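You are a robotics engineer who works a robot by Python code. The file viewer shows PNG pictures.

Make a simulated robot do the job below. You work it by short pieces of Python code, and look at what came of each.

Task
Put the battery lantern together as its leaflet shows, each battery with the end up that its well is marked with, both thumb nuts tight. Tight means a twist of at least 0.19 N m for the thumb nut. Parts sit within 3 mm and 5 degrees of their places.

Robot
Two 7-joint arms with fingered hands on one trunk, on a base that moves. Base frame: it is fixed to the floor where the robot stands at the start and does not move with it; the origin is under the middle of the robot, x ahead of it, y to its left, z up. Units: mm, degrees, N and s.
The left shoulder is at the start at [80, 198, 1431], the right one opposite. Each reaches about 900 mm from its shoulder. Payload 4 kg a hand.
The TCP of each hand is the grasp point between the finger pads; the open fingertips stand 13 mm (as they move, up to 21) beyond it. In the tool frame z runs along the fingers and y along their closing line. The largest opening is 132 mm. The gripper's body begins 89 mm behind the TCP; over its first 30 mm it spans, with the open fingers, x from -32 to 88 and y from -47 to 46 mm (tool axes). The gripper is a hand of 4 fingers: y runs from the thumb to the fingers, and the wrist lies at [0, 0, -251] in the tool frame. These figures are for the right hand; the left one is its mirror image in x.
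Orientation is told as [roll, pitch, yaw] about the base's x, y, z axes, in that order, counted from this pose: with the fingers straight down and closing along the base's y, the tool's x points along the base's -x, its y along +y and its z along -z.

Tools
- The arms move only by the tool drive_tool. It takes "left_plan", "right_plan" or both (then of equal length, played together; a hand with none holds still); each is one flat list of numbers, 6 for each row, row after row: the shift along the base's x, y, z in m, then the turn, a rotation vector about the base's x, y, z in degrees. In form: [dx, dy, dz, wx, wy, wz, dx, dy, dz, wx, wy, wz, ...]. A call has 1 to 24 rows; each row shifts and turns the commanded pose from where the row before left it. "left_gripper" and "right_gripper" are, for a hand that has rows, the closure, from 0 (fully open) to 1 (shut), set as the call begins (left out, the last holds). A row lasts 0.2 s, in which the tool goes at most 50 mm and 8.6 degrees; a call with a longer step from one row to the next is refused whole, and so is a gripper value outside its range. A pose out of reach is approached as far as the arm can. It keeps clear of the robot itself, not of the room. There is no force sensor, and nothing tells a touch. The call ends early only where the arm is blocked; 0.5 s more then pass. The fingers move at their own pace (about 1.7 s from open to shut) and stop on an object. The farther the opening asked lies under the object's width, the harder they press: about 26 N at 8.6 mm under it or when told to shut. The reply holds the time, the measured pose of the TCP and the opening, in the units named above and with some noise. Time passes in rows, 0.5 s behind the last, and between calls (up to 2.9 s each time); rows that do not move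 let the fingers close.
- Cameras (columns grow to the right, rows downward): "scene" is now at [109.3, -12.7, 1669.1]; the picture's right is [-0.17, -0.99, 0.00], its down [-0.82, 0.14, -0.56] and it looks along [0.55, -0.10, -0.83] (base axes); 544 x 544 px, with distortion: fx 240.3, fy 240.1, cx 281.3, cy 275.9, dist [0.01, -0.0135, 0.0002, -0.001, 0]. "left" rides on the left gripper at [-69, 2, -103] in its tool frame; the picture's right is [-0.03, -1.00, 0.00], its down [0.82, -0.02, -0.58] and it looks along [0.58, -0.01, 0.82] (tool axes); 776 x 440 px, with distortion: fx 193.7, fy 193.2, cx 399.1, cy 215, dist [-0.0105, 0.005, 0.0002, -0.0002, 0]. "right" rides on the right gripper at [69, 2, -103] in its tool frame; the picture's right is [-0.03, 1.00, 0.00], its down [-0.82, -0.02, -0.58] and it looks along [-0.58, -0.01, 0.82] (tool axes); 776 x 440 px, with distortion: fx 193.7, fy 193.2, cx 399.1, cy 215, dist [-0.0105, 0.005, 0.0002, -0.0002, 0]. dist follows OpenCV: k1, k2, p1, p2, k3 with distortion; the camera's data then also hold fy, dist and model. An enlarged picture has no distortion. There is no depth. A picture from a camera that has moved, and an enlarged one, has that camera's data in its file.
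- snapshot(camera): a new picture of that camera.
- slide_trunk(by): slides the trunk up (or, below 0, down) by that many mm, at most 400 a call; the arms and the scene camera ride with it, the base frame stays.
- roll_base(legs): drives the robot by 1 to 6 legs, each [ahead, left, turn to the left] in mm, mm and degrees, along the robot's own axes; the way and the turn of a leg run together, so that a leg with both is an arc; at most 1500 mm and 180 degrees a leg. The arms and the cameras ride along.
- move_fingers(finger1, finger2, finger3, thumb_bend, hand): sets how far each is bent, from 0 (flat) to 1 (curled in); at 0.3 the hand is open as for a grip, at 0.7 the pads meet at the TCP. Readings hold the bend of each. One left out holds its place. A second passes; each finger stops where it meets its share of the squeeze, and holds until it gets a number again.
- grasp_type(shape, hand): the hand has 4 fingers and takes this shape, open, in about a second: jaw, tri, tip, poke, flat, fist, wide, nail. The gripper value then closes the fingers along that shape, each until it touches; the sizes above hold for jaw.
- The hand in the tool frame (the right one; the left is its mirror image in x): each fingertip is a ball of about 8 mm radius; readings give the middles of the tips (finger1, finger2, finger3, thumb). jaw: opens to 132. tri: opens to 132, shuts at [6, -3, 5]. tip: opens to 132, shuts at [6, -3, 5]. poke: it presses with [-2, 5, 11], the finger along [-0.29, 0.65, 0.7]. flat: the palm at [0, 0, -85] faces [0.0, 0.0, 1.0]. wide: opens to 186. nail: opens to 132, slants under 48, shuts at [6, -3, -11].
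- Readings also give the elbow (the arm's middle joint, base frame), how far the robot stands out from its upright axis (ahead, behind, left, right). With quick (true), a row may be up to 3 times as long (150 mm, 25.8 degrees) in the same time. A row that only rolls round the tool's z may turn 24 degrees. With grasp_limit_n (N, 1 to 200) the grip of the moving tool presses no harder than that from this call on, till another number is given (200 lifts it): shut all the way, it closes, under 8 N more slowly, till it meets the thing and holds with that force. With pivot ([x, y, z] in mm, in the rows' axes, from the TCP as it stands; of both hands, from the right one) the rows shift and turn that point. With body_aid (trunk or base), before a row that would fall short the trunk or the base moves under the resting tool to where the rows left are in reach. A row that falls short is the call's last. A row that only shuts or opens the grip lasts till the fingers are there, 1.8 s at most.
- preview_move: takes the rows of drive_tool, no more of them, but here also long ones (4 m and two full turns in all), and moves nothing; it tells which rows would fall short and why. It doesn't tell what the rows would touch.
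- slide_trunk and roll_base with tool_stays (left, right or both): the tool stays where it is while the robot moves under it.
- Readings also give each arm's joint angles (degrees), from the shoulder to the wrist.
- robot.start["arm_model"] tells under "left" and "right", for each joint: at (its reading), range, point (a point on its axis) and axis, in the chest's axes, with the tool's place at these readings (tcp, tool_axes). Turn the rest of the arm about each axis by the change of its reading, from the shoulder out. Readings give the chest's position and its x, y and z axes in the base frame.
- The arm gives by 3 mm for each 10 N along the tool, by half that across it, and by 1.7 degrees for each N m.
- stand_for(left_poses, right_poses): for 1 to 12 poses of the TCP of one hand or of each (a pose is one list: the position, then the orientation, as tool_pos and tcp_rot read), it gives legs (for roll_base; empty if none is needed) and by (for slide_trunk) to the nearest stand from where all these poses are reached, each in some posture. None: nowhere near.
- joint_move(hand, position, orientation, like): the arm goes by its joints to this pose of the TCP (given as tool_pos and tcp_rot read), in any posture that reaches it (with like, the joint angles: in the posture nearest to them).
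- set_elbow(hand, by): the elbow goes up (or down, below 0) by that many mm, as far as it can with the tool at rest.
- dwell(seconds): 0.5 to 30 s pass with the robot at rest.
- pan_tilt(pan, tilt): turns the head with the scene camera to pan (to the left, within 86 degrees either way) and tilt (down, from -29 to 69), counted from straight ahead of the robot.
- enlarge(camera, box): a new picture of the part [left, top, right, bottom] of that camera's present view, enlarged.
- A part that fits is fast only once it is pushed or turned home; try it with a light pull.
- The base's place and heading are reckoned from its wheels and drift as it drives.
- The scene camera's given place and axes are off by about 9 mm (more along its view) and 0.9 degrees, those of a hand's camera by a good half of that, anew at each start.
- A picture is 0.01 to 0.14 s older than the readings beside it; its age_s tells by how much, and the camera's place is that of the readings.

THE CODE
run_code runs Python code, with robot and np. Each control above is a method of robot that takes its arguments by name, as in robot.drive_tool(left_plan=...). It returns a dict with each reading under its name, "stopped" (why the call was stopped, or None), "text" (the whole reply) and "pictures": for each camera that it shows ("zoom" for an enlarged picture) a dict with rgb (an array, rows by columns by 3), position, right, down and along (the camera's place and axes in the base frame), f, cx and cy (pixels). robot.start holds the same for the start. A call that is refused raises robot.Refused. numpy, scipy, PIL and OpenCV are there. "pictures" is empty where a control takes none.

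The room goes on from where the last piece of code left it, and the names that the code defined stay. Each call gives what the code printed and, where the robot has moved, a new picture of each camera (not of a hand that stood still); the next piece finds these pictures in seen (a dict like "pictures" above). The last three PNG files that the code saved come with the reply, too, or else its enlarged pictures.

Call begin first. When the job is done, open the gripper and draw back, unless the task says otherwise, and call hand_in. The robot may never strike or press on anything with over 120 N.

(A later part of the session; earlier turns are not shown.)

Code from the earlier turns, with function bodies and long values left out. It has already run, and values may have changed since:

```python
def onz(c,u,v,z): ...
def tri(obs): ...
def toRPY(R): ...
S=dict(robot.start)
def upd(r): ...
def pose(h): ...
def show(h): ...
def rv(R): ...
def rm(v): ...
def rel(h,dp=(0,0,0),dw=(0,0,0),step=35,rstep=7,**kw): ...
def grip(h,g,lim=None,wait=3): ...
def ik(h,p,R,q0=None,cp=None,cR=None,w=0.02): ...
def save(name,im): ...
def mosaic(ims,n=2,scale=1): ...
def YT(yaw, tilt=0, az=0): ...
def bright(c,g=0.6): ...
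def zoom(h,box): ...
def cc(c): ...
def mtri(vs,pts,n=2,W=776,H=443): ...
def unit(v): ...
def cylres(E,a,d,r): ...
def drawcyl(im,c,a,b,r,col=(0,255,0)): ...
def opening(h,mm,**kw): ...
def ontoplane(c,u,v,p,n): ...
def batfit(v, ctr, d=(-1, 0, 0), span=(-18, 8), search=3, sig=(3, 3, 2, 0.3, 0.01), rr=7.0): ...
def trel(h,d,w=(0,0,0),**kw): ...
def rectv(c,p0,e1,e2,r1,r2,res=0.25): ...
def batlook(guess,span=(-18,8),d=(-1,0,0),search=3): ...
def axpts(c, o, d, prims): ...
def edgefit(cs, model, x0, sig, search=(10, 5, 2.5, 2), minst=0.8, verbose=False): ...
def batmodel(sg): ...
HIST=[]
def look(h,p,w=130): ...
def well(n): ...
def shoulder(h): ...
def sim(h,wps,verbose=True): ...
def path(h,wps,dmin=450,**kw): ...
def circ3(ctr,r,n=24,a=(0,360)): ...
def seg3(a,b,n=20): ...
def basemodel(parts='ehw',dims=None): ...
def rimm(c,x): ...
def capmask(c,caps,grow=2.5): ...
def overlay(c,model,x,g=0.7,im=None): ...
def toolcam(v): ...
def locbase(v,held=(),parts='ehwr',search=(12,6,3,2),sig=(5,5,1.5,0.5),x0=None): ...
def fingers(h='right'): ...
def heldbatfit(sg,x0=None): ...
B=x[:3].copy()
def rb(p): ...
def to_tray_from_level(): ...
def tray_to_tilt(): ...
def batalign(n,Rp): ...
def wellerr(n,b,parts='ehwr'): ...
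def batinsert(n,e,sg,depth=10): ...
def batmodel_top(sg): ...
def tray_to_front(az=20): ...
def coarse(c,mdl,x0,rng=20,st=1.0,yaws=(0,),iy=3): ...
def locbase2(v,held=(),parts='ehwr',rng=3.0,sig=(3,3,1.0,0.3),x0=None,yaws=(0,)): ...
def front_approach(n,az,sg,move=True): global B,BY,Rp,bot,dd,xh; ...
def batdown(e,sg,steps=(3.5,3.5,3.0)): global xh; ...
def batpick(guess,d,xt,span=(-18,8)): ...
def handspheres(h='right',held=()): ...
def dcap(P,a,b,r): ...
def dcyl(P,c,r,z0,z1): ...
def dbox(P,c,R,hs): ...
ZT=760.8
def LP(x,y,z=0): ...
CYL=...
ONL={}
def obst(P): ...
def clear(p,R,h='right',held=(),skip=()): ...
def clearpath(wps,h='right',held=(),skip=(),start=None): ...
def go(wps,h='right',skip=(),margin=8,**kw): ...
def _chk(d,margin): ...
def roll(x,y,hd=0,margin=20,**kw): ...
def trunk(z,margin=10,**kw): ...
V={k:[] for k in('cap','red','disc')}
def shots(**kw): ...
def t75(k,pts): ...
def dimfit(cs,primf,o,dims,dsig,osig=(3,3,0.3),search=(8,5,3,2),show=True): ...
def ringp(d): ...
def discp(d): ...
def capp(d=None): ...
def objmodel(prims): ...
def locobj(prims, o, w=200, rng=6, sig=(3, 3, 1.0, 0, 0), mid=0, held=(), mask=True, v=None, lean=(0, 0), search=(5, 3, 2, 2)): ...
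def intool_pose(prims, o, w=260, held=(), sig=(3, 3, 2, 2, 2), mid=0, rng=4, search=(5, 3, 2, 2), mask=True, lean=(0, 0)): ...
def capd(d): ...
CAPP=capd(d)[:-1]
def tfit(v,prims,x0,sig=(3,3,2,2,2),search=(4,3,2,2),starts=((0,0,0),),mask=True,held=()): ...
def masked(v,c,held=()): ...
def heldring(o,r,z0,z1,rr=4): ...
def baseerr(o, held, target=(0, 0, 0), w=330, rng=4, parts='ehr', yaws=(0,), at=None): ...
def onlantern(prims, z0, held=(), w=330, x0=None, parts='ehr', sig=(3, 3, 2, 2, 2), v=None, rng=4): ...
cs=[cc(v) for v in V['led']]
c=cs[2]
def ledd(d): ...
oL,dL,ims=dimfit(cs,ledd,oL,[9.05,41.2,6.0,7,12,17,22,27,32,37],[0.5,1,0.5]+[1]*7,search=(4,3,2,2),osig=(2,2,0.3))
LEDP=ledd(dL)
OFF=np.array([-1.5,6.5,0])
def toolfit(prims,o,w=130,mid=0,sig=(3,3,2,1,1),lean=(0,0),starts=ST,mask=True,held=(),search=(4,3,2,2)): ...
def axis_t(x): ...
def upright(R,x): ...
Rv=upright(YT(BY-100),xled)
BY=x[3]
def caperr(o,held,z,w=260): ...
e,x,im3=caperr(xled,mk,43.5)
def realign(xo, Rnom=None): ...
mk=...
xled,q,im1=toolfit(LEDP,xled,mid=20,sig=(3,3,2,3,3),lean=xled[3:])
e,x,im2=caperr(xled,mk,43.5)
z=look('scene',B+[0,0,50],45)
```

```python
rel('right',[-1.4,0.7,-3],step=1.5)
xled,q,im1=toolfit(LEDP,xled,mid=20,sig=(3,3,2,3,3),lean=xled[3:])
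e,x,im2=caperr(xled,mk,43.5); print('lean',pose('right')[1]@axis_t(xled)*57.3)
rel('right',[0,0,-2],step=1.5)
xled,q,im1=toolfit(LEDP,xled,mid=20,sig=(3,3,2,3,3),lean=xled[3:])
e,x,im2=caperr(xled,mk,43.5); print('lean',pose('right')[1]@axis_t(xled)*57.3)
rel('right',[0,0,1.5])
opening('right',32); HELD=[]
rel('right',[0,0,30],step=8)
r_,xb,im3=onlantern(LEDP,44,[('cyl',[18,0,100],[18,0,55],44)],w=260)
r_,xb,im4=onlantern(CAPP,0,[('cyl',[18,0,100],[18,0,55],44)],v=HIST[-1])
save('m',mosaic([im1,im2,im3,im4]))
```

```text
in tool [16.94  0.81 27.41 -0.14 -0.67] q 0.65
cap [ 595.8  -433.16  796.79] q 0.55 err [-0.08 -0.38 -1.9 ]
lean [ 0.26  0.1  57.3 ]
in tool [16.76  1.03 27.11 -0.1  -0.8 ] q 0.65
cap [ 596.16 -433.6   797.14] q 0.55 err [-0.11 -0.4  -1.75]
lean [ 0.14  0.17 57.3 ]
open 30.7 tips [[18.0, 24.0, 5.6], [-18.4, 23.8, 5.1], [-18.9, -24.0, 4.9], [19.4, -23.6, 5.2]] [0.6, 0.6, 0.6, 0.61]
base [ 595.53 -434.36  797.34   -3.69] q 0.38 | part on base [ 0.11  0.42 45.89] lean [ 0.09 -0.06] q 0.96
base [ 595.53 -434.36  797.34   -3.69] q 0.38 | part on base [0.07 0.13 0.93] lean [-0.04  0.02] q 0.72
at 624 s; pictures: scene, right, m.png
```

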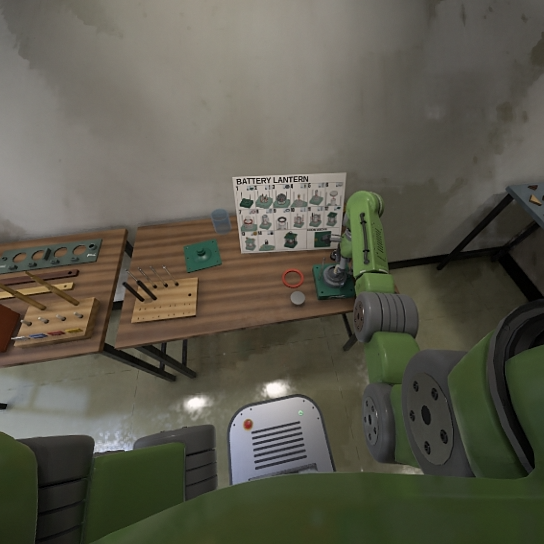

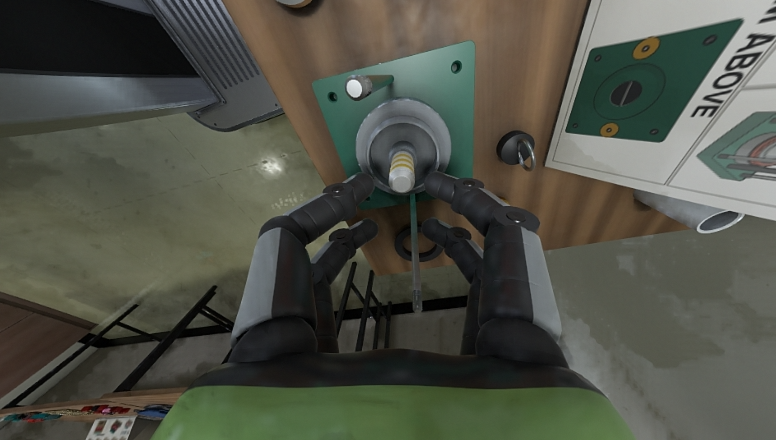

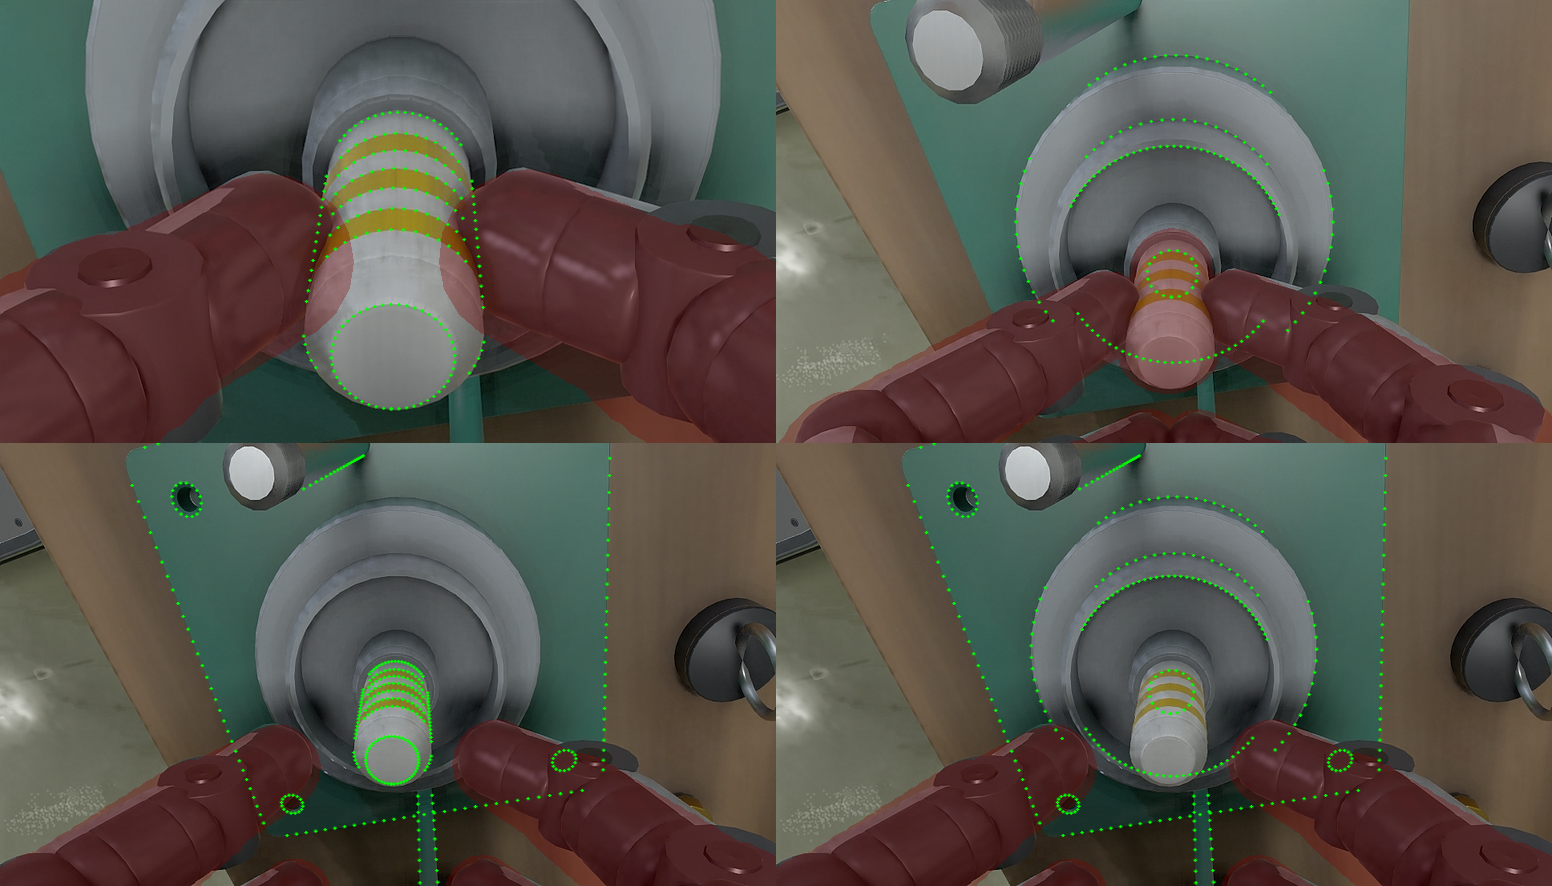

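```python
p,R=pose('right'); o=R.T@(xb[:3]+[0,0,45.9]-p); print(o)
xt,q,im0=toolfit(LEDP,o,mid=20)
rel('right',[0,0,8]); p,R=pose('right'); rel('right',[0,0,0],rv(YT(BY-100)@R.T)); grip('right',0.97,lim=10)
xt,q,im1=toolfit(LEDP,xt+[0,0,8,0,0],mid=20,mask=True)
trel('right',[xt[0]-18,xt[1],0]); gap=xt[2]-41-12.5; print('gap',gap)
z0=pose('right')[0][2]
rel('right',[0,0,-gap],step=4); e0=caperr(np.zeros(3),[('cyl',[18,0,55],[18,0,10],10)],0)[0]
rel('right',[0,0,-7],step=1.5); e1=caperr(np.zeros(3),[('cyl',[18,0,55],[18,0,10],10)],0)[0]; print('moved',e1-e0,S['right_fingertips'])
rel('right',[0,0,20],step=5); opening('right',40)
r_,xb,im3=onlantern(LEDP,44,[('cyl',[18,0,100],[18,0,55],44)],w=260)
r_,xb,im4=onlantern(CAPP,0,[('cyl',[18,0,100],[18,0,55],44)],v=HIST[-1])
z=look('scene',B+[0,0,50],45)
save('m',mosaic([im1,im3,bright(z,0.8)[50:493]]))
```

```text
[17.52  2.42 49.94]
in tool [17.98  2.46 49.78 -0.52 -1.38] q 0.97
open 3.3 tips [[17.8, 9.5, 4.5], [-17.4, 10.7, 5.3], [-18.4, -10.4, 5.0], [19.1, -10.0, 4.9]] [0.69, 0.69, 0.69, 0.69]
in tool [17.33  1.09 58.97  0.08 -0.02] q 0.75
gap 5.473638378511303
cap [ 595.62 -432.99  794.75] q 0.61 err [  3.92  16.91 -99.25]
cap [ 596.73 -433.39  797.44] q 0.59 err [  3.63  17.21 -94.96]
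moved [-0.29  0.3   4.3 ] [[17.8, 9.5, 4.5], [-17.4, 10.7, 5.3], [-18.4, -10.4, 5.0], [18.0, -10.1, 4.9]]
open 39.7 tips [[17.4, 28.3, 5.2], [-18.5, 28.7, 5.0], [-17.7, -27.4, 4.9], [19.1, -27.2, 4.5]] [0.58, 0.58, 0.58, 0.58]
base [ 595.83 -432.48  796.36   -3.67] q 0.41 | part on base [ 0.    0.41 46.29] lean [-0.11 -0.11] q 0.95
base [ 595.83 -432.48  796.36   -3.67] q 0.41 | part on base [0.04 0.08 0.99] lean [-0.11  0.01] q 0.78
at 634 s; pictures: scene, right, m.png
```

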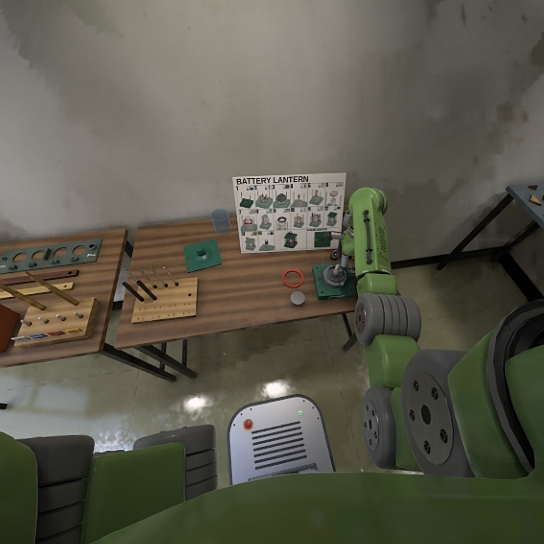

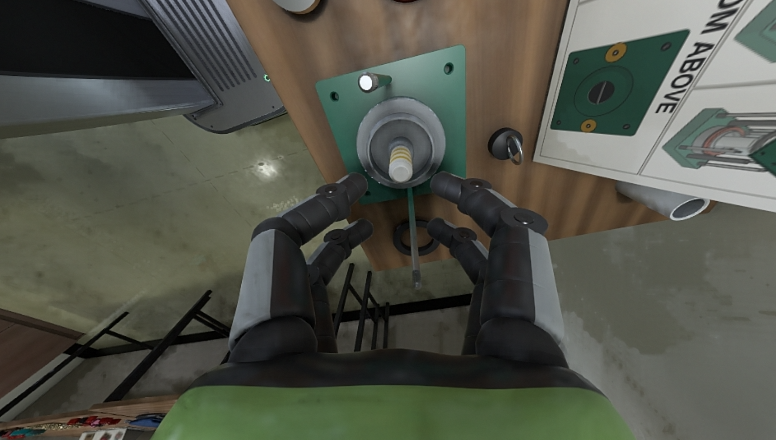

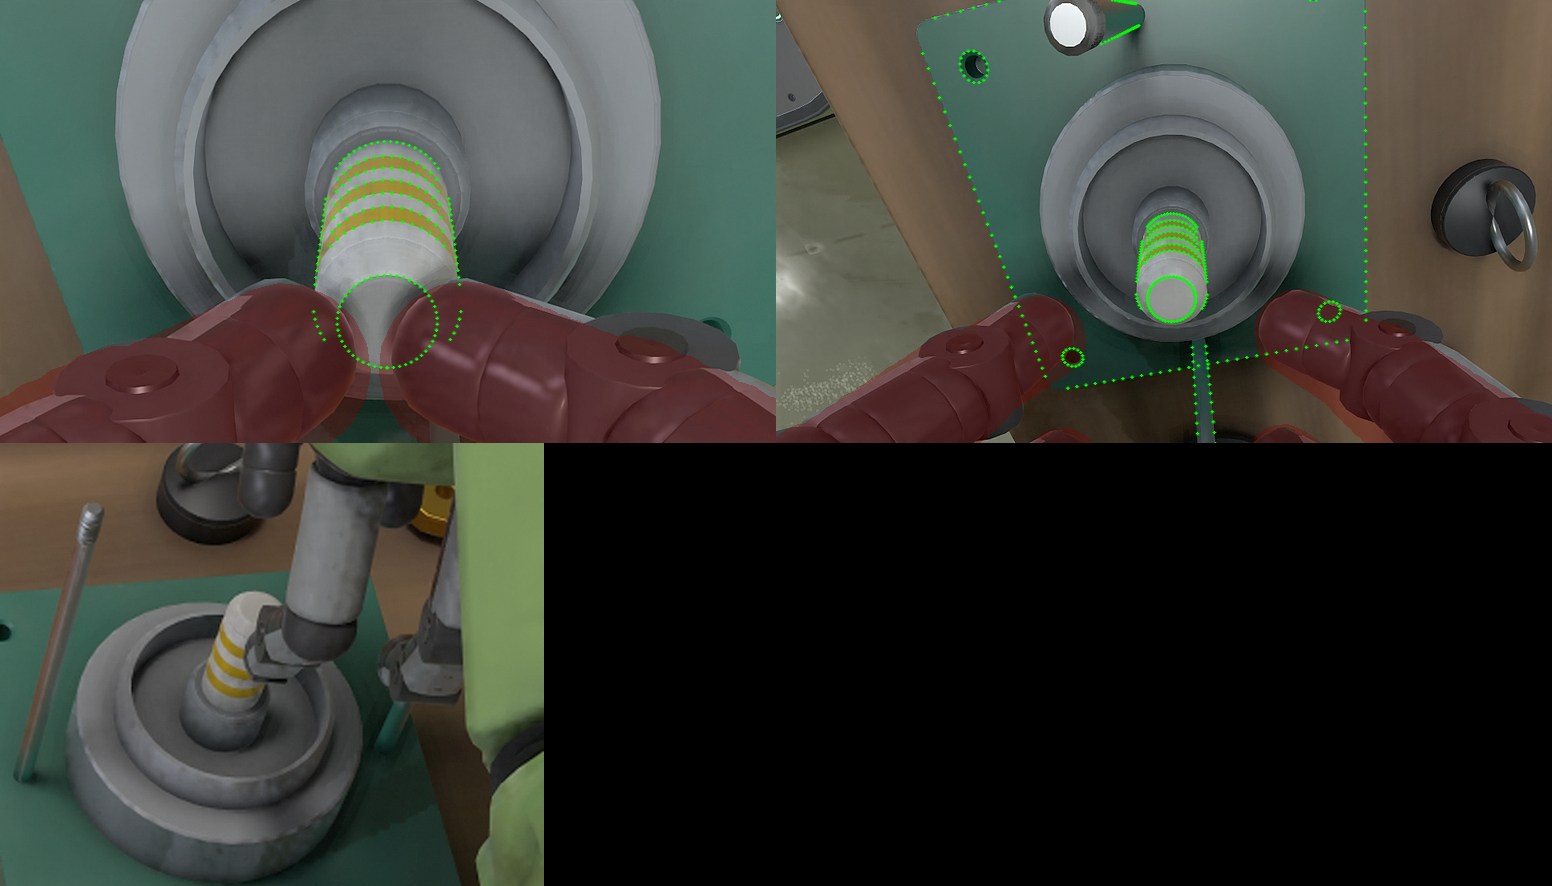

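```python
z=zoom('left',[470,40,670,153]); show('left'); print(S['chest position'])
```

```text
left pos [110.8, 421.1, 979.1] rot [0.0, 0.0, 1.6] open 131.9 q [90.2, -28.0, 80.8, 65.1, 106.4, 163.4, 106.2] t 633.8 stopped None
[47.7, -140.9, 1340.7]
at 634 s; pictures: 894_zoom.png
```

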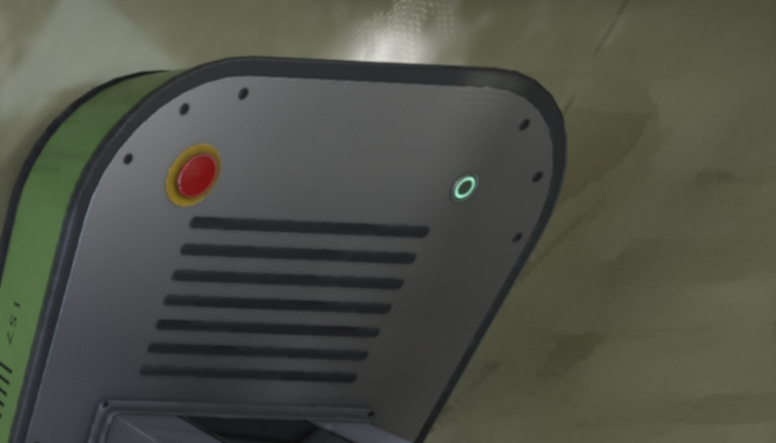

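```python
def LH(az,tilt=90): return rm([0,0,az])@YT(0,tilt,0)
pL=np.array([420,0,900.]); RL=LH(-55)
print(ik('left',pL,RL,[30,-20,35,65,118,-55,-5]))
sim('left',[(rb([300,420,960]),LH(20,20)),(rb([420,300,950]),LH(0,55)),(rb([400,200,920]),LH(-30,80)),(pL,RL)])
sim('left',[(rb([300,420,960]),LH(20,20)),(rb([480,300,980]),LH(-30,45)),(rb([400,200,920]),LH(-50,80)),(pL,RL)])
```

```text
(array([  41.97,  -36.78,   38.56,   67.92,  128.66, -121.28,   21.15]), np.float64(0.01665058498487308))
  q [ 51  -9   6 138 119 162 172] d 281
  q [ 51  -3 -11 147 164 142 172] d 302
  q [107 -39 -26 134 164 164  69] d 413
  q [ 84 -25 -26 117 164 164  67] d 490
{'dmin': 269, 'dmax': 490, 'J2min': -39, 'J6min': 142, 'J7': (66, 172), 'err': np.float64(159.7)}
  q [ 51  -9   6 138 119 162 172] d 281
  q [ 33  12 -12 132 164 139 172] d 366
  q [ 53   3 -26 125 164 164 106] d 455
  q [ 84 -25 -26 117 164 164  67] d 490
{'dmin': 281, 'dmax': 490, 'J2min': -38, 'J6min': 139, 'J7': (67, 172), 'err': np.float64(163.3)}
at 634 s; pictures: none, as the robot has not moved
```

```python
ONL['led']=(0,0,9,87)
p,R=pose('right'); go([([p[0],p[1],1000],R)],margin=5)
roll(-200,-140)
path('left',[(rb([80,640,850]),YT(0))],fix=0,dmin=250)
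pL=rb([310,640,900]); RL=LH(30)
q,e=ik('left',pL,RL,[80,-10,30,60,118,-70,5]); print(q,e)
r=upd(robot.joint_move(hand='left',position=[float(a) for a in pL],orientation=[float(a) for a in toRPY(RL)],like=[float(a) for a in q])); show('left')
```

```text
clear [(16.9, 'rod-1'), (25.4, 'led'), (48.8, 'rod+1'), (62.9, 'capring')]
right pos [591.0, -451.0, 999.1] rot [0.0, 0.0, -103.9] open 39.7 q [15.5, -0.1, 87.4, 18.9, 50.3, -134.9, 50.2] t 635.4 stopped None
robot [-196.8, -139.5, 2.0] [-199.7, -140.2, 1340.7] None
left pos [-119.6, 496.4, 852.6] rot [-0.1, 0.2, -0.1] open 131.9 q [87.3, -2.5, 44.7, 61.2, 132.9, 130.0, 133.7] t 640.1 stopped None
[ 84.32 -14.22  27.51  60.7  119.02 -67.73  -0.52] 0.0011136560948348374
solution.py:74: UserWarning: Gimbal lock detected. Setting third angle to zero since it is not possible to uniquely determine all angles.
left pos [112.7, 500.0, 900.7] rot [11.3, -90.0, 18.8] open 131.9 q [84.6, -9.9, 17.9, 66.9, 118.4, -67.8, 0.6] t 644.6 stopped None
at 645 s; pictures: scene, right, left
```

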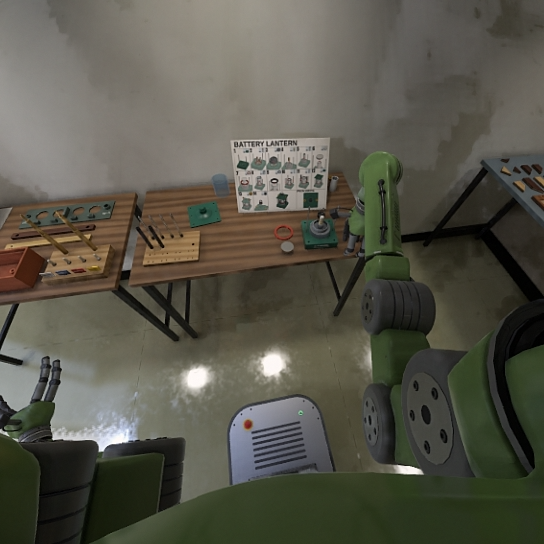

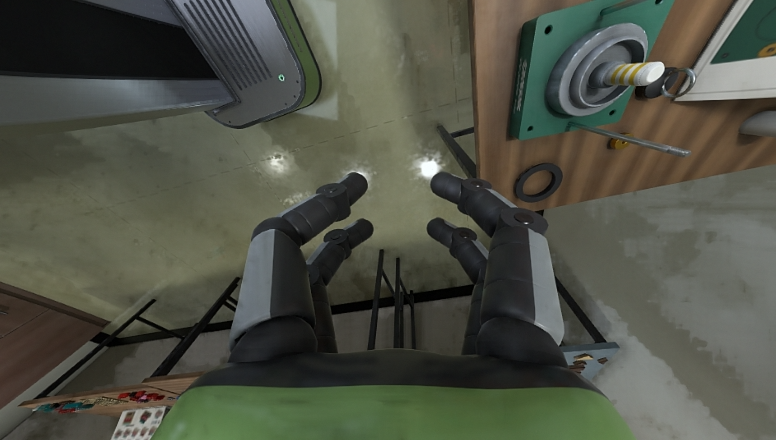

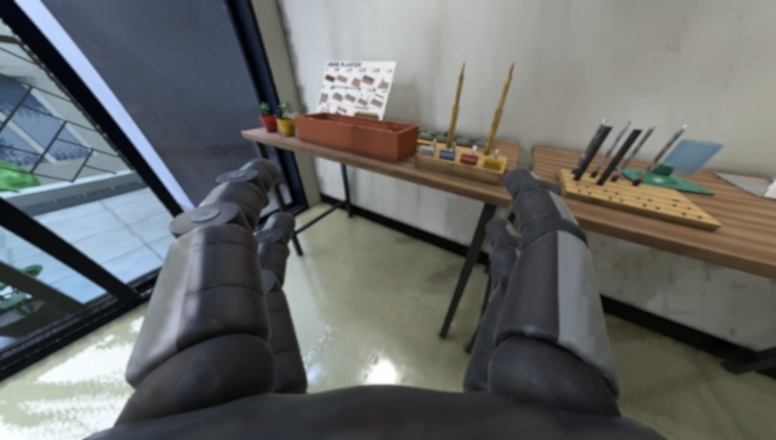

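```python
wps=[(rb([480,400,900]),LH(-15)),(rb([470,130,870]),LH(-45))]
sim('left',wps); path('left',wps,fix=0,step=30)
roll(-50,-260)
p,R=pose('left'); go([([440,-215,815],LH(-50))],h='left'); 
z=look('left',B+[0,0,50],130); save('m',bright(z,0.8))
```

```text
q [ 56 -11  18  67 120 -88  10] d 541
  q [ 24 -19  17  71 122 -86   3] d 532
{'dmin': 528, 'dmax': 541, 'J2min': -19, 'J6min': 71, 'J7': (2, 10), 'err': np.float64(0.0)}
left pos [270.6, -10.3, 870.1] rot [6.9, -89.7, -51.9] open 131.9 q [24.6, -19.4, 16.6, 71.9, 121.8, -86.4, 3.1] t 650.9 stopped None
robot [-51.2, -257.1, 1.7] [-49.7, -258.8, 1342.9] None
clear [(26.9, 'table'), (83.5, 'disc'), (161.9, 'base'), (183.1, 'tray')]
left pos [437.7, -213.7, 818.0] rot [-110.2, -89.8, 60.3] open 131.9 q [6.3, -8.0, 8.8, 57.5, 129.1, -74.5, -15.1] t 654.8 stopped None
at 655 s; pictures: scene, right, left, m.png
```

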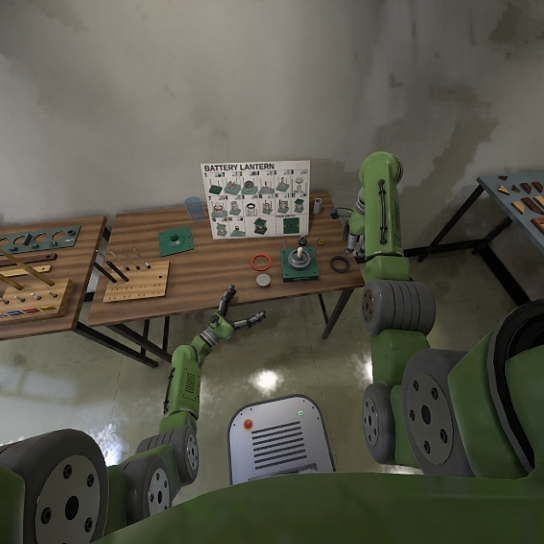

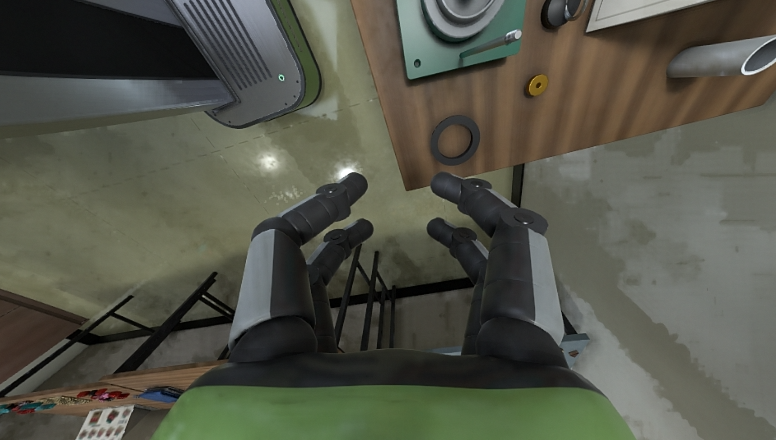

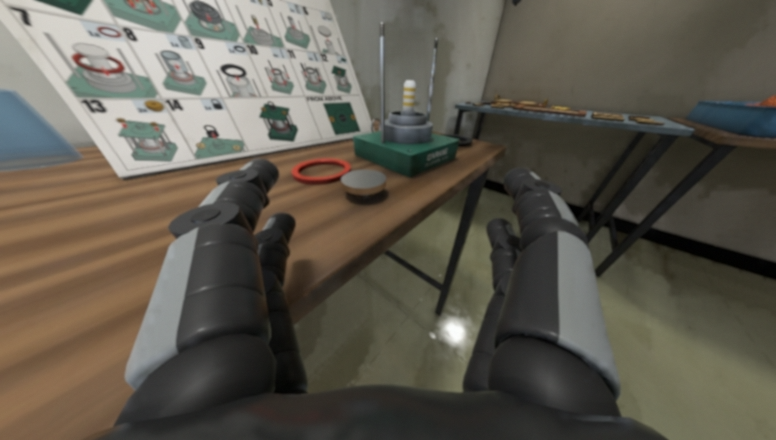

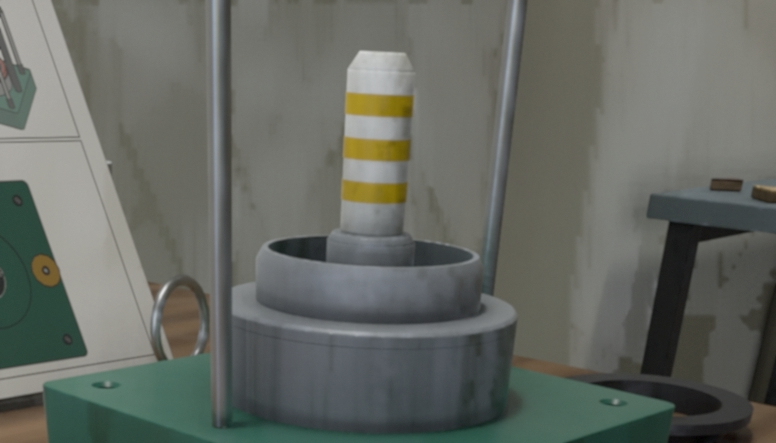

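```python
z=look('left',np.array([545,-282,772.]),130); V['discside']=[z]
save('m',bright(z,0.7))
def left_park():
    path('left',[(rb([470,130,880]),LH(-45)),(rb([480,400,900]),LH(-15)),(rb([310,640,900]),LH(30)),(rb([180,700,880]),LH(50,45)),(rb([50,660,850]),LH(60,0))],fix=0,step=35,rstep=7,dmin=430)
def left_front():
    path('left',[(rb([180,700,880]),LH(50,45)),(rb([310,640,900]),LH(30)),(rb([480,400,900]),LH(-15)),(rb([470,130,880]),LH(-45))],fix=0,step=35,rstep=7,dmin=430)
print(sim('left',[(rb([470,130,880]),LH(-45)),(rb([480,400,900]),LH(-15)),(rb([310,640,900]),LH(30)),(rb([180,700,880]),LH(50,45)),(rb([50,660,850]),LH(60,0))]))
print(clearpath([(rb([470,130,880]),LH(-45)),(rb([480,400,900]),LH(-15)),(rb([310,640,900]),LH(30))],'left'))
```

```text
q [ 24 -20  17  73 121 -86   4] d 524
  q [ 56 -10  18  67 120 -88  10] d 542
  q [ 84 -10  17  67 119 -68   0] d 544
  q [ 89 -17  43  73  52 -77  66] d 463
  q [  91    0   50   47   41 -121   99] d 521
{'dmin': 462, 'dmax': 563, 'J2min': -20, 'J6min': 63, 'J7': (-8, 99), 'err': np.float64(0.0)}
{'dmin': 462, 'dmax': 563, 'J2min': -20, 'J6min': 63, 'J7': (-8, 99), 'err': np.float64(0.0)}
[(34.1, 'table'), (93.4, 'disc'), (110.5, 'tray'), (159.2, 's1')]
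at 655 s; pictures: m.png
```

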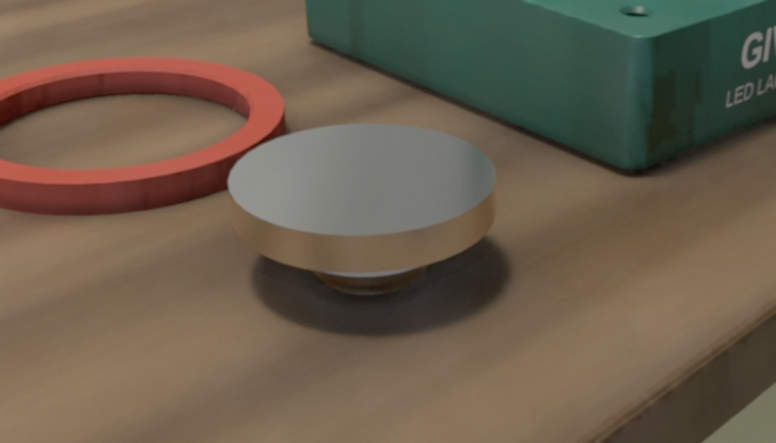

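```python
left_park()
s0=robot.start['pictures']['scene']; r0=robot.start['pictures']['right']
print('right foot',onz(s0,359,351,0),'left foot',onz(s0,218,378,0),'wall',onz(s0,440,268,0),onz(s0,410,273,0),'blue leg',onz(s0,444,276,0))
print('base front',tri([(s0,249,437),(r0,537,19)]), onz(s0,272,407,300),onz(s0,232,450,300),onz(s0,326,440,300))
z=zoom('scene',[300,230,420,350]); sc=robot.snapshot(camera='scene')['pictures']['scene']; print(S['stands out'])
z2=look('right',np.array([650,-600,300.]),330)
```

```text
left pos [1.1, 401.4, 853.6] rot [0.0, 0.2, 60.0] open 131.9 q [90.9, -0.5, 51.7, 47.0, 41.9, -121.5, 99.1] t 666.7 stopped None
right foot [ 507.22 -627.5     0.  ] left foot [496.46 336.53   0.  ] wall [ 1065.37 -1557.74     0.  ] [ 1060.26 -1279.81     0.  ] blue leg [  983.48 -1546.86     0.  ]
base front (array([139.73, 143.38, 233.72]), [np.float64(0.6439392151512683), np.float64(0.643939215151316)]) [242.95  10.45 300.  ] [101.19 217.85 300.  ] [  64.18 -219.46  300.  ]
[606.0, 275.0, 744.0, 383.0]
at 667 s; pictures: scene, left, 917_zoom.png, 919_zoom.png
```

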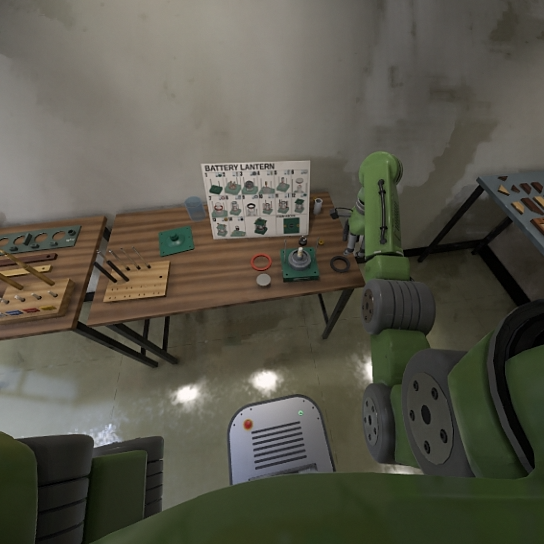

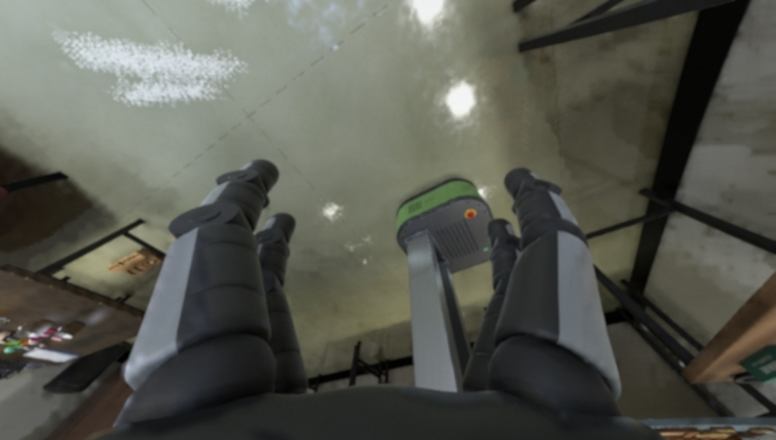

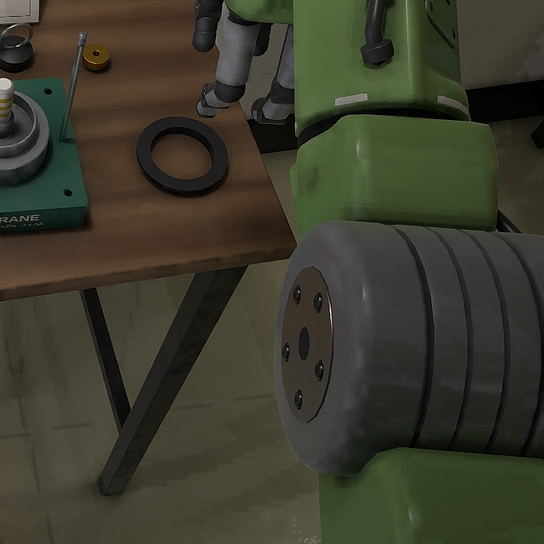

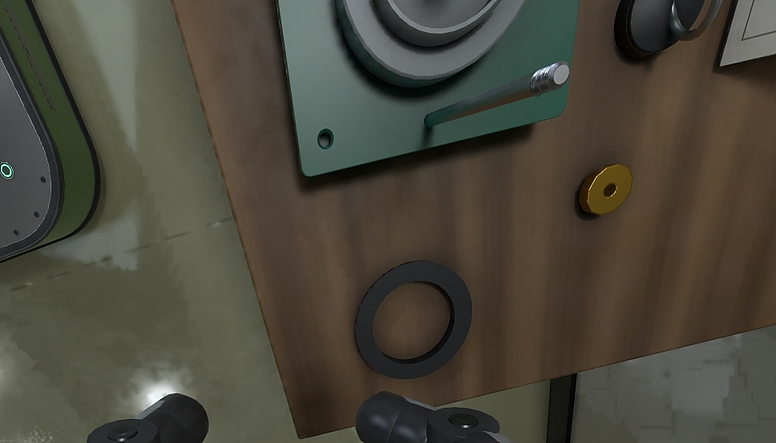

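```python
_obst=obst
def obst(P):
    o=_obst(P); o['wall']=1058+OFF[0]-P[:,0]; return o
OFF=np.array([-1.,4,0])
roll(185,-440)
p,R=pose('right')
go([([p[0],p[1],940],YT(-40)),([p[0],p[1],940],YT(30))])
trunk(1230,tool_stays='right'); show('right')
TUBE=np.array([894,-583,ZT]); NUT2=np.array([976,-596,ZT])
V['tube']=[];V['nut2']=[]
shots(tube=(TUBE+[0,0,40],160),nut2=(NUT2,130))
go([([850,-640,910],YT(40,5,0))]); shots(tube=(TUBE+[0,0,40],160),nut2=(NUT2,130))
save('m',mosaic([bright(v,0.7) for v in V['tube']+V['nut2']]))
```

```text
robot [179.3, -437.9, 2.2] [182.1, -436.4, 1342.3] None
clear [(168.1, 'table'), (189.2, 'leaflet'), (196.8, 'tube'), (218.9, 'rod-1')]
right pos [731.5, -738.7, 939.6] rot [-0.1, 0.3, 29.9] open 39.7 q [15.3, 2.8, 60.8, 44.9, 53.4, -139.5, -79.5] t 675.5 stopped None
chest [182.1, -435.3, 1282.0] None
right pos [731.7, -738.0, 939.7] rot [-0.2, 0.4, 30.2] open 39.7 q [15.2, 3.5, 70.4, 40.0, 62.4, -151.1, -70.7] t 679.1 stopped None
clear [(62.1, 'leaflet'), (74.8, 'tube'), (132.9, 'table'), (151.6, 'stand')]
right pos [850.1, -639.1, 911.0] rot [-2.9, -3.9, 40.4] open 39.7 q [3.3, 30.4, 40.3, 34.3, 44.0, -124.6, -87.6] t 681.4 stopped None
at 681 s; pictures: scene, right, left, m.png
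```

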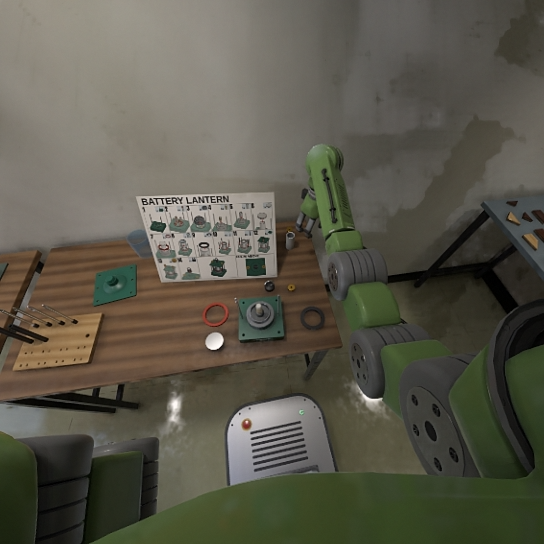

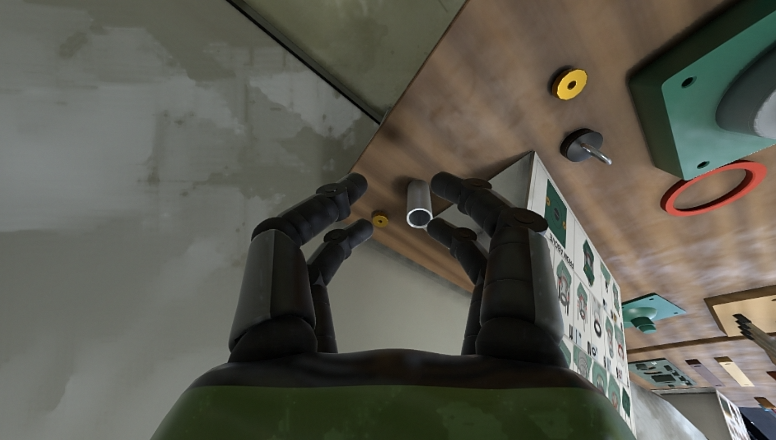

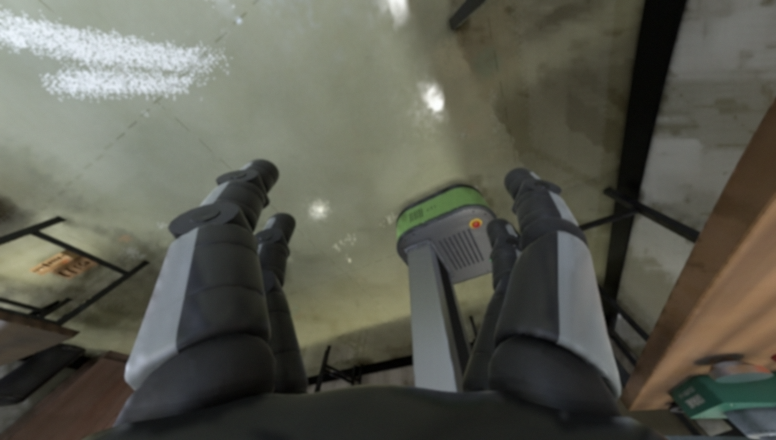

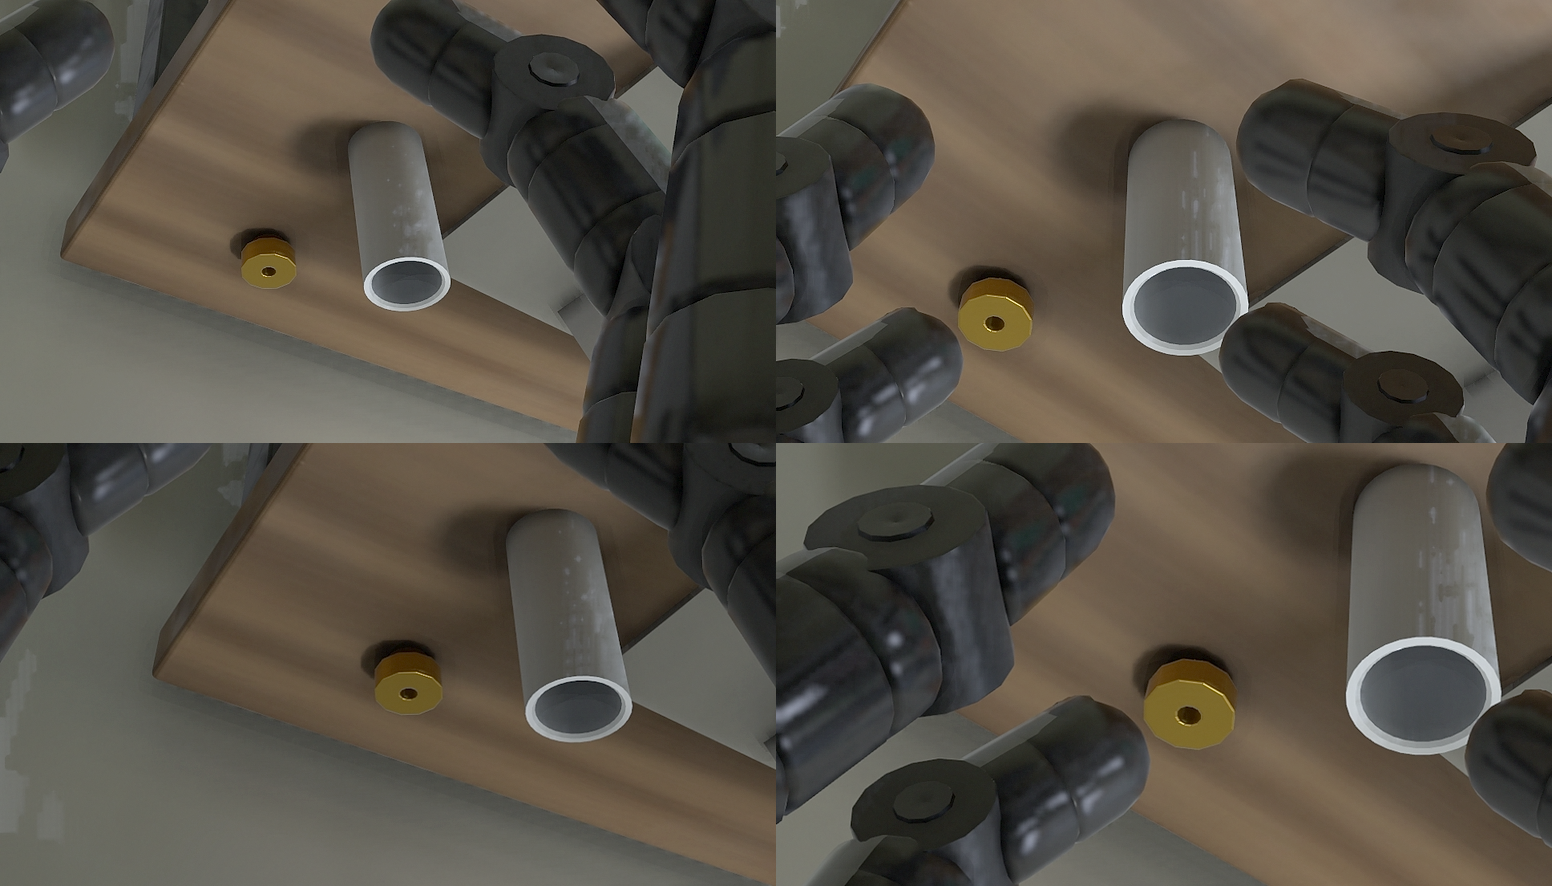

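```python
pt,e=mtri(V['tube'],[(406,284),(1185,308)]); print(pt,e)
print('nut2',mtri(V['nut2'],[(408,693-443),(1189,715-443)]))
trunk(1240,tool_stays='right')
CYL['tube']=(list(pt[:2]-OFF[:2]),17,pt[2])
Rt=YT(45)
sim('right',[([pt[0],pt[1],pt[2]+50],Rt),([pt[0],pt[1],pt[2]-5],Rt)])
go([([pt[0],pt[1],pt[2]+50],Rt)]); shots(tube=(pt-[0,0,25],170))
cs=[masked(v,cc(v)) for v in V['tube']]
c=cs[1]; r=np.linalg.norm(onz(c,1122-776,306,pt[2])-pt); print(r)
def tubed(d):
    r,H,ri=d
    return [('c',H,r,-180,180,60),('c',H,ri,-180,180,60),('c',0,r,-60,60,20),('s',3,H-3,r,20)]
oT,dT,ims=dimfit(cs,tubed,[pt[0],pt[1],ZT],[r,pt[2]-ZT,r-2],[1,3,1],search=(6,4,2,2)); TUBEP=tubed(dT)
save('m',mosaic(ims))
```

```text
[ 893.94 -577.41  829.81] 0.33
nut2 (array([ 977.76, -587.24,  772.06]), np.float64(0.14))
chest [183.0, -434.6, 1240.6] None
  q [  -3   63   10   20   38 -114  -93] d 637
  q [  -3   75  -12   19   30  -98 -100] d 649
{'dmin': 588, 'dmax': 649, 'J2min': 39, 'J6min': 98, 'J7': (-100, -85), 'err': np.float64(1.4)}
clear [(0.3, 'leaflet'), (39.5, 'tube'), (100.0, 'stand'), (104.4, 'wall')]
Traceback (most recent call last):
  File "code112", line 8, in <module>
    go([([pt[0],pt[1],pt[2]+50],Rt)]); shots(tube=(pt-[0,0,25],170))
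    ~~^^^^^^^^^^^^^^^^^^^^^^^^^^^^^^^
  File "code83", line 53, in go
    if c[0][0]<margin: raise Exception('too close')
                       ^^^^^^^^^^^^^^^^^^^^^^^^^^^^
Exception: too close
at 683 s; pictures: scene, left
```

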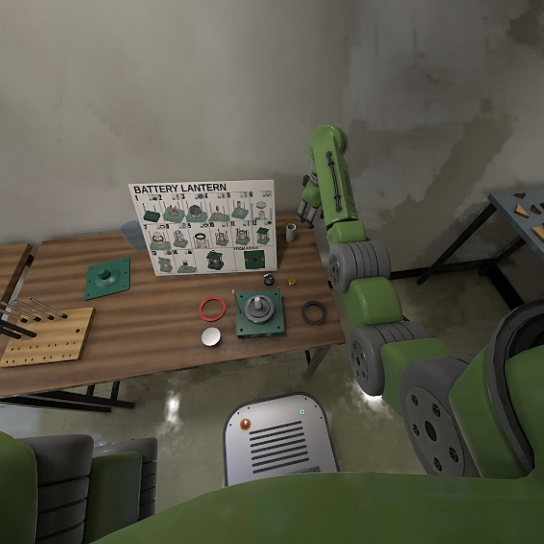

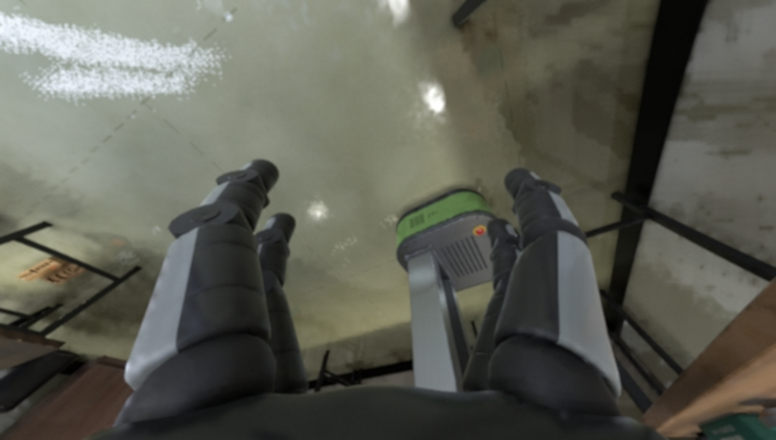

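```python
OFF=np.array([0.,8,0]); CYL['tube']=(list(pt[:2]-OFF[:2]),17,pt[2])
cs=[masked(v,cc(v)) for v in V['tube']]
c=cs[1]; r=np.linalg.norm(onz(c,1122-776,306,pt[2])-pt); print(r)
def tubed(d):
    r,H,ri=d
    return [('c',H,r,-180,180,60),('c',H,ri,-180,180,60),('c',0,r,-60,60,20),('s',3,H-3,r,20)]
oT,dT,ims=dimfit(cs,tubed,[pt[0],pt[1],ZT],[r,pt[2]-ZT,r-2],[1,3,1],search=(6,4,2,2)); TUBEP=tubed(dT)
save('m',mosaic(ims))
for yw in (40,55,70):
    Rt=YT(yw,16,yw); g=oT+[0,0,dT[1]-13]-Rt@[0,0,5]
    print(yw,clearpath([(g+[0,0,50],Rt),(g,Rt)],skip=['tube']),sim('right',[(g+[0,0,50],Rt),(g,Rt)],False))
```

```text
15.79494206453857
o [ 893.55 -577.76  760.74] dims [16.01 69.06 13.01] q 0.65
40 [(9.1, 'leaflet'), (42.5, 'table'), (49.8, 'stand'), (118.9, 'wall')] {'dmin': 571, 'dmax': 598, 'J2min': 33, 'J6min': 103, 'J7': (-97, -86), 'err': np.float64(0.0)}
55 [(16.4, 'leaflet'), (42.5, 'table'), (51.1, 'stand'), (110.7, 'wall')] {'dmin': 574, 'dmax': 611, 'J2min': 34, 'J6min': 104, 'J7': (-113, -90), 'err': np.float64(0.0)}
70 [(27.6, 'leaflet'), (42.5, 'table'), (53.4, 'stand'), (105.4, 'wall')] {'dmin': 574, 'dmax': 627, 'J2min': 34, 'J6min': 105, 'J7': (-129, -92), 'err': np.float64(0.0)}
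at 683 s; pictures: m.png
```

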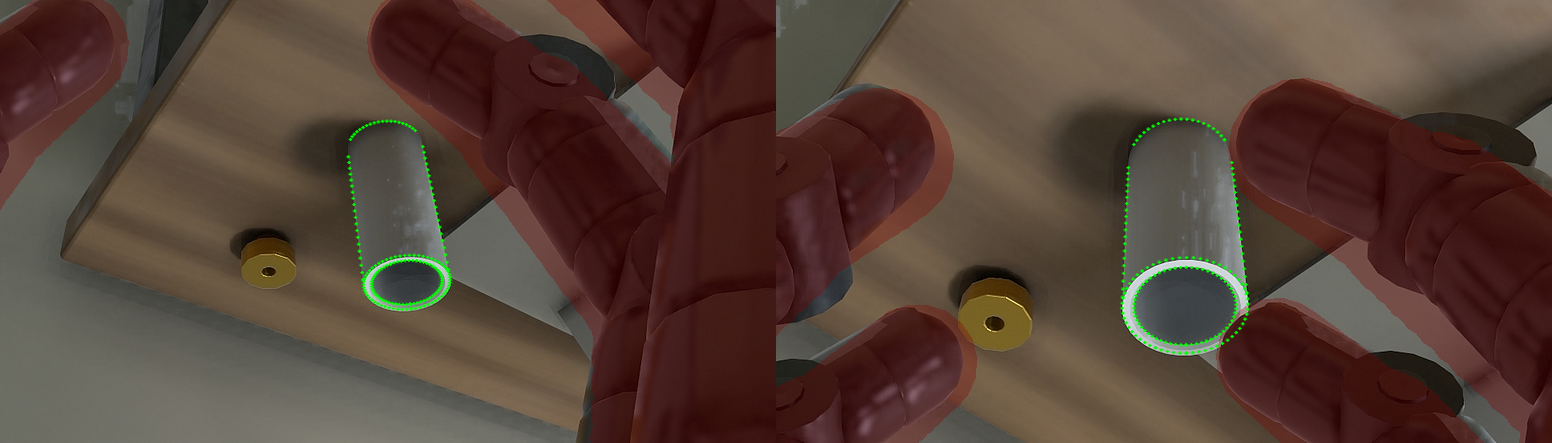

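```python
Rt=YT(70,16,70); g=oT+[0,0,dT[1]-13]-Rt@[0,0,5]
opening('right',36)
go([(g+[-15,-25,70],Rt),(g+[0,0,45],Rt)]); shots(tube=(oT+[0,0,40],190))
cs=[masked(v,cc(v)) for v in V['tube']]
def tubed(d):
    r,H,ri,Hi=d
    return [('c',H,r,-70,70,40),('c',H,r,110,250,30),('c',Hi,ri,130,230,30),('c',0,r,-60,60,20),('s',3,H-3,r,20)]
oT,dT,ims=dimfit(cs,tubed,oT,[16,70,13,69],[1,3,1,2],search=(6,4,2,2)); TUBEP=tubed(dT)
save('m',mosaic(ims+[bright(V['tube'][-1],0.7)]))
```

```text
open 35.3 tips [[18.6, 26.2, 4.7], [-18.0, 25.0, 5.3], [-18.1, -25.7, 4.9], [19.1, -26.5, 4.8]] [0.59, 0.59, 0.59, 0.6]
clear [(22.6, 'tube'), (28.4, 'leaflet'), (87.9, 'table'), (95.0, 'stand')]
right pos [891.6, -581.3, 868.0] rot [-0.1, -16.0, 69.9] open 35.3 q [3.7, 46.9, 21.9, 30.3, 53.1, -114.7, -121.7] t 687.1 stopped None
o [ 893.72 -577.71  760.74] dims [16.01 69.98 13.1  68.93] q 0.88
at 687 s; pictures: scene, right, m.png
```

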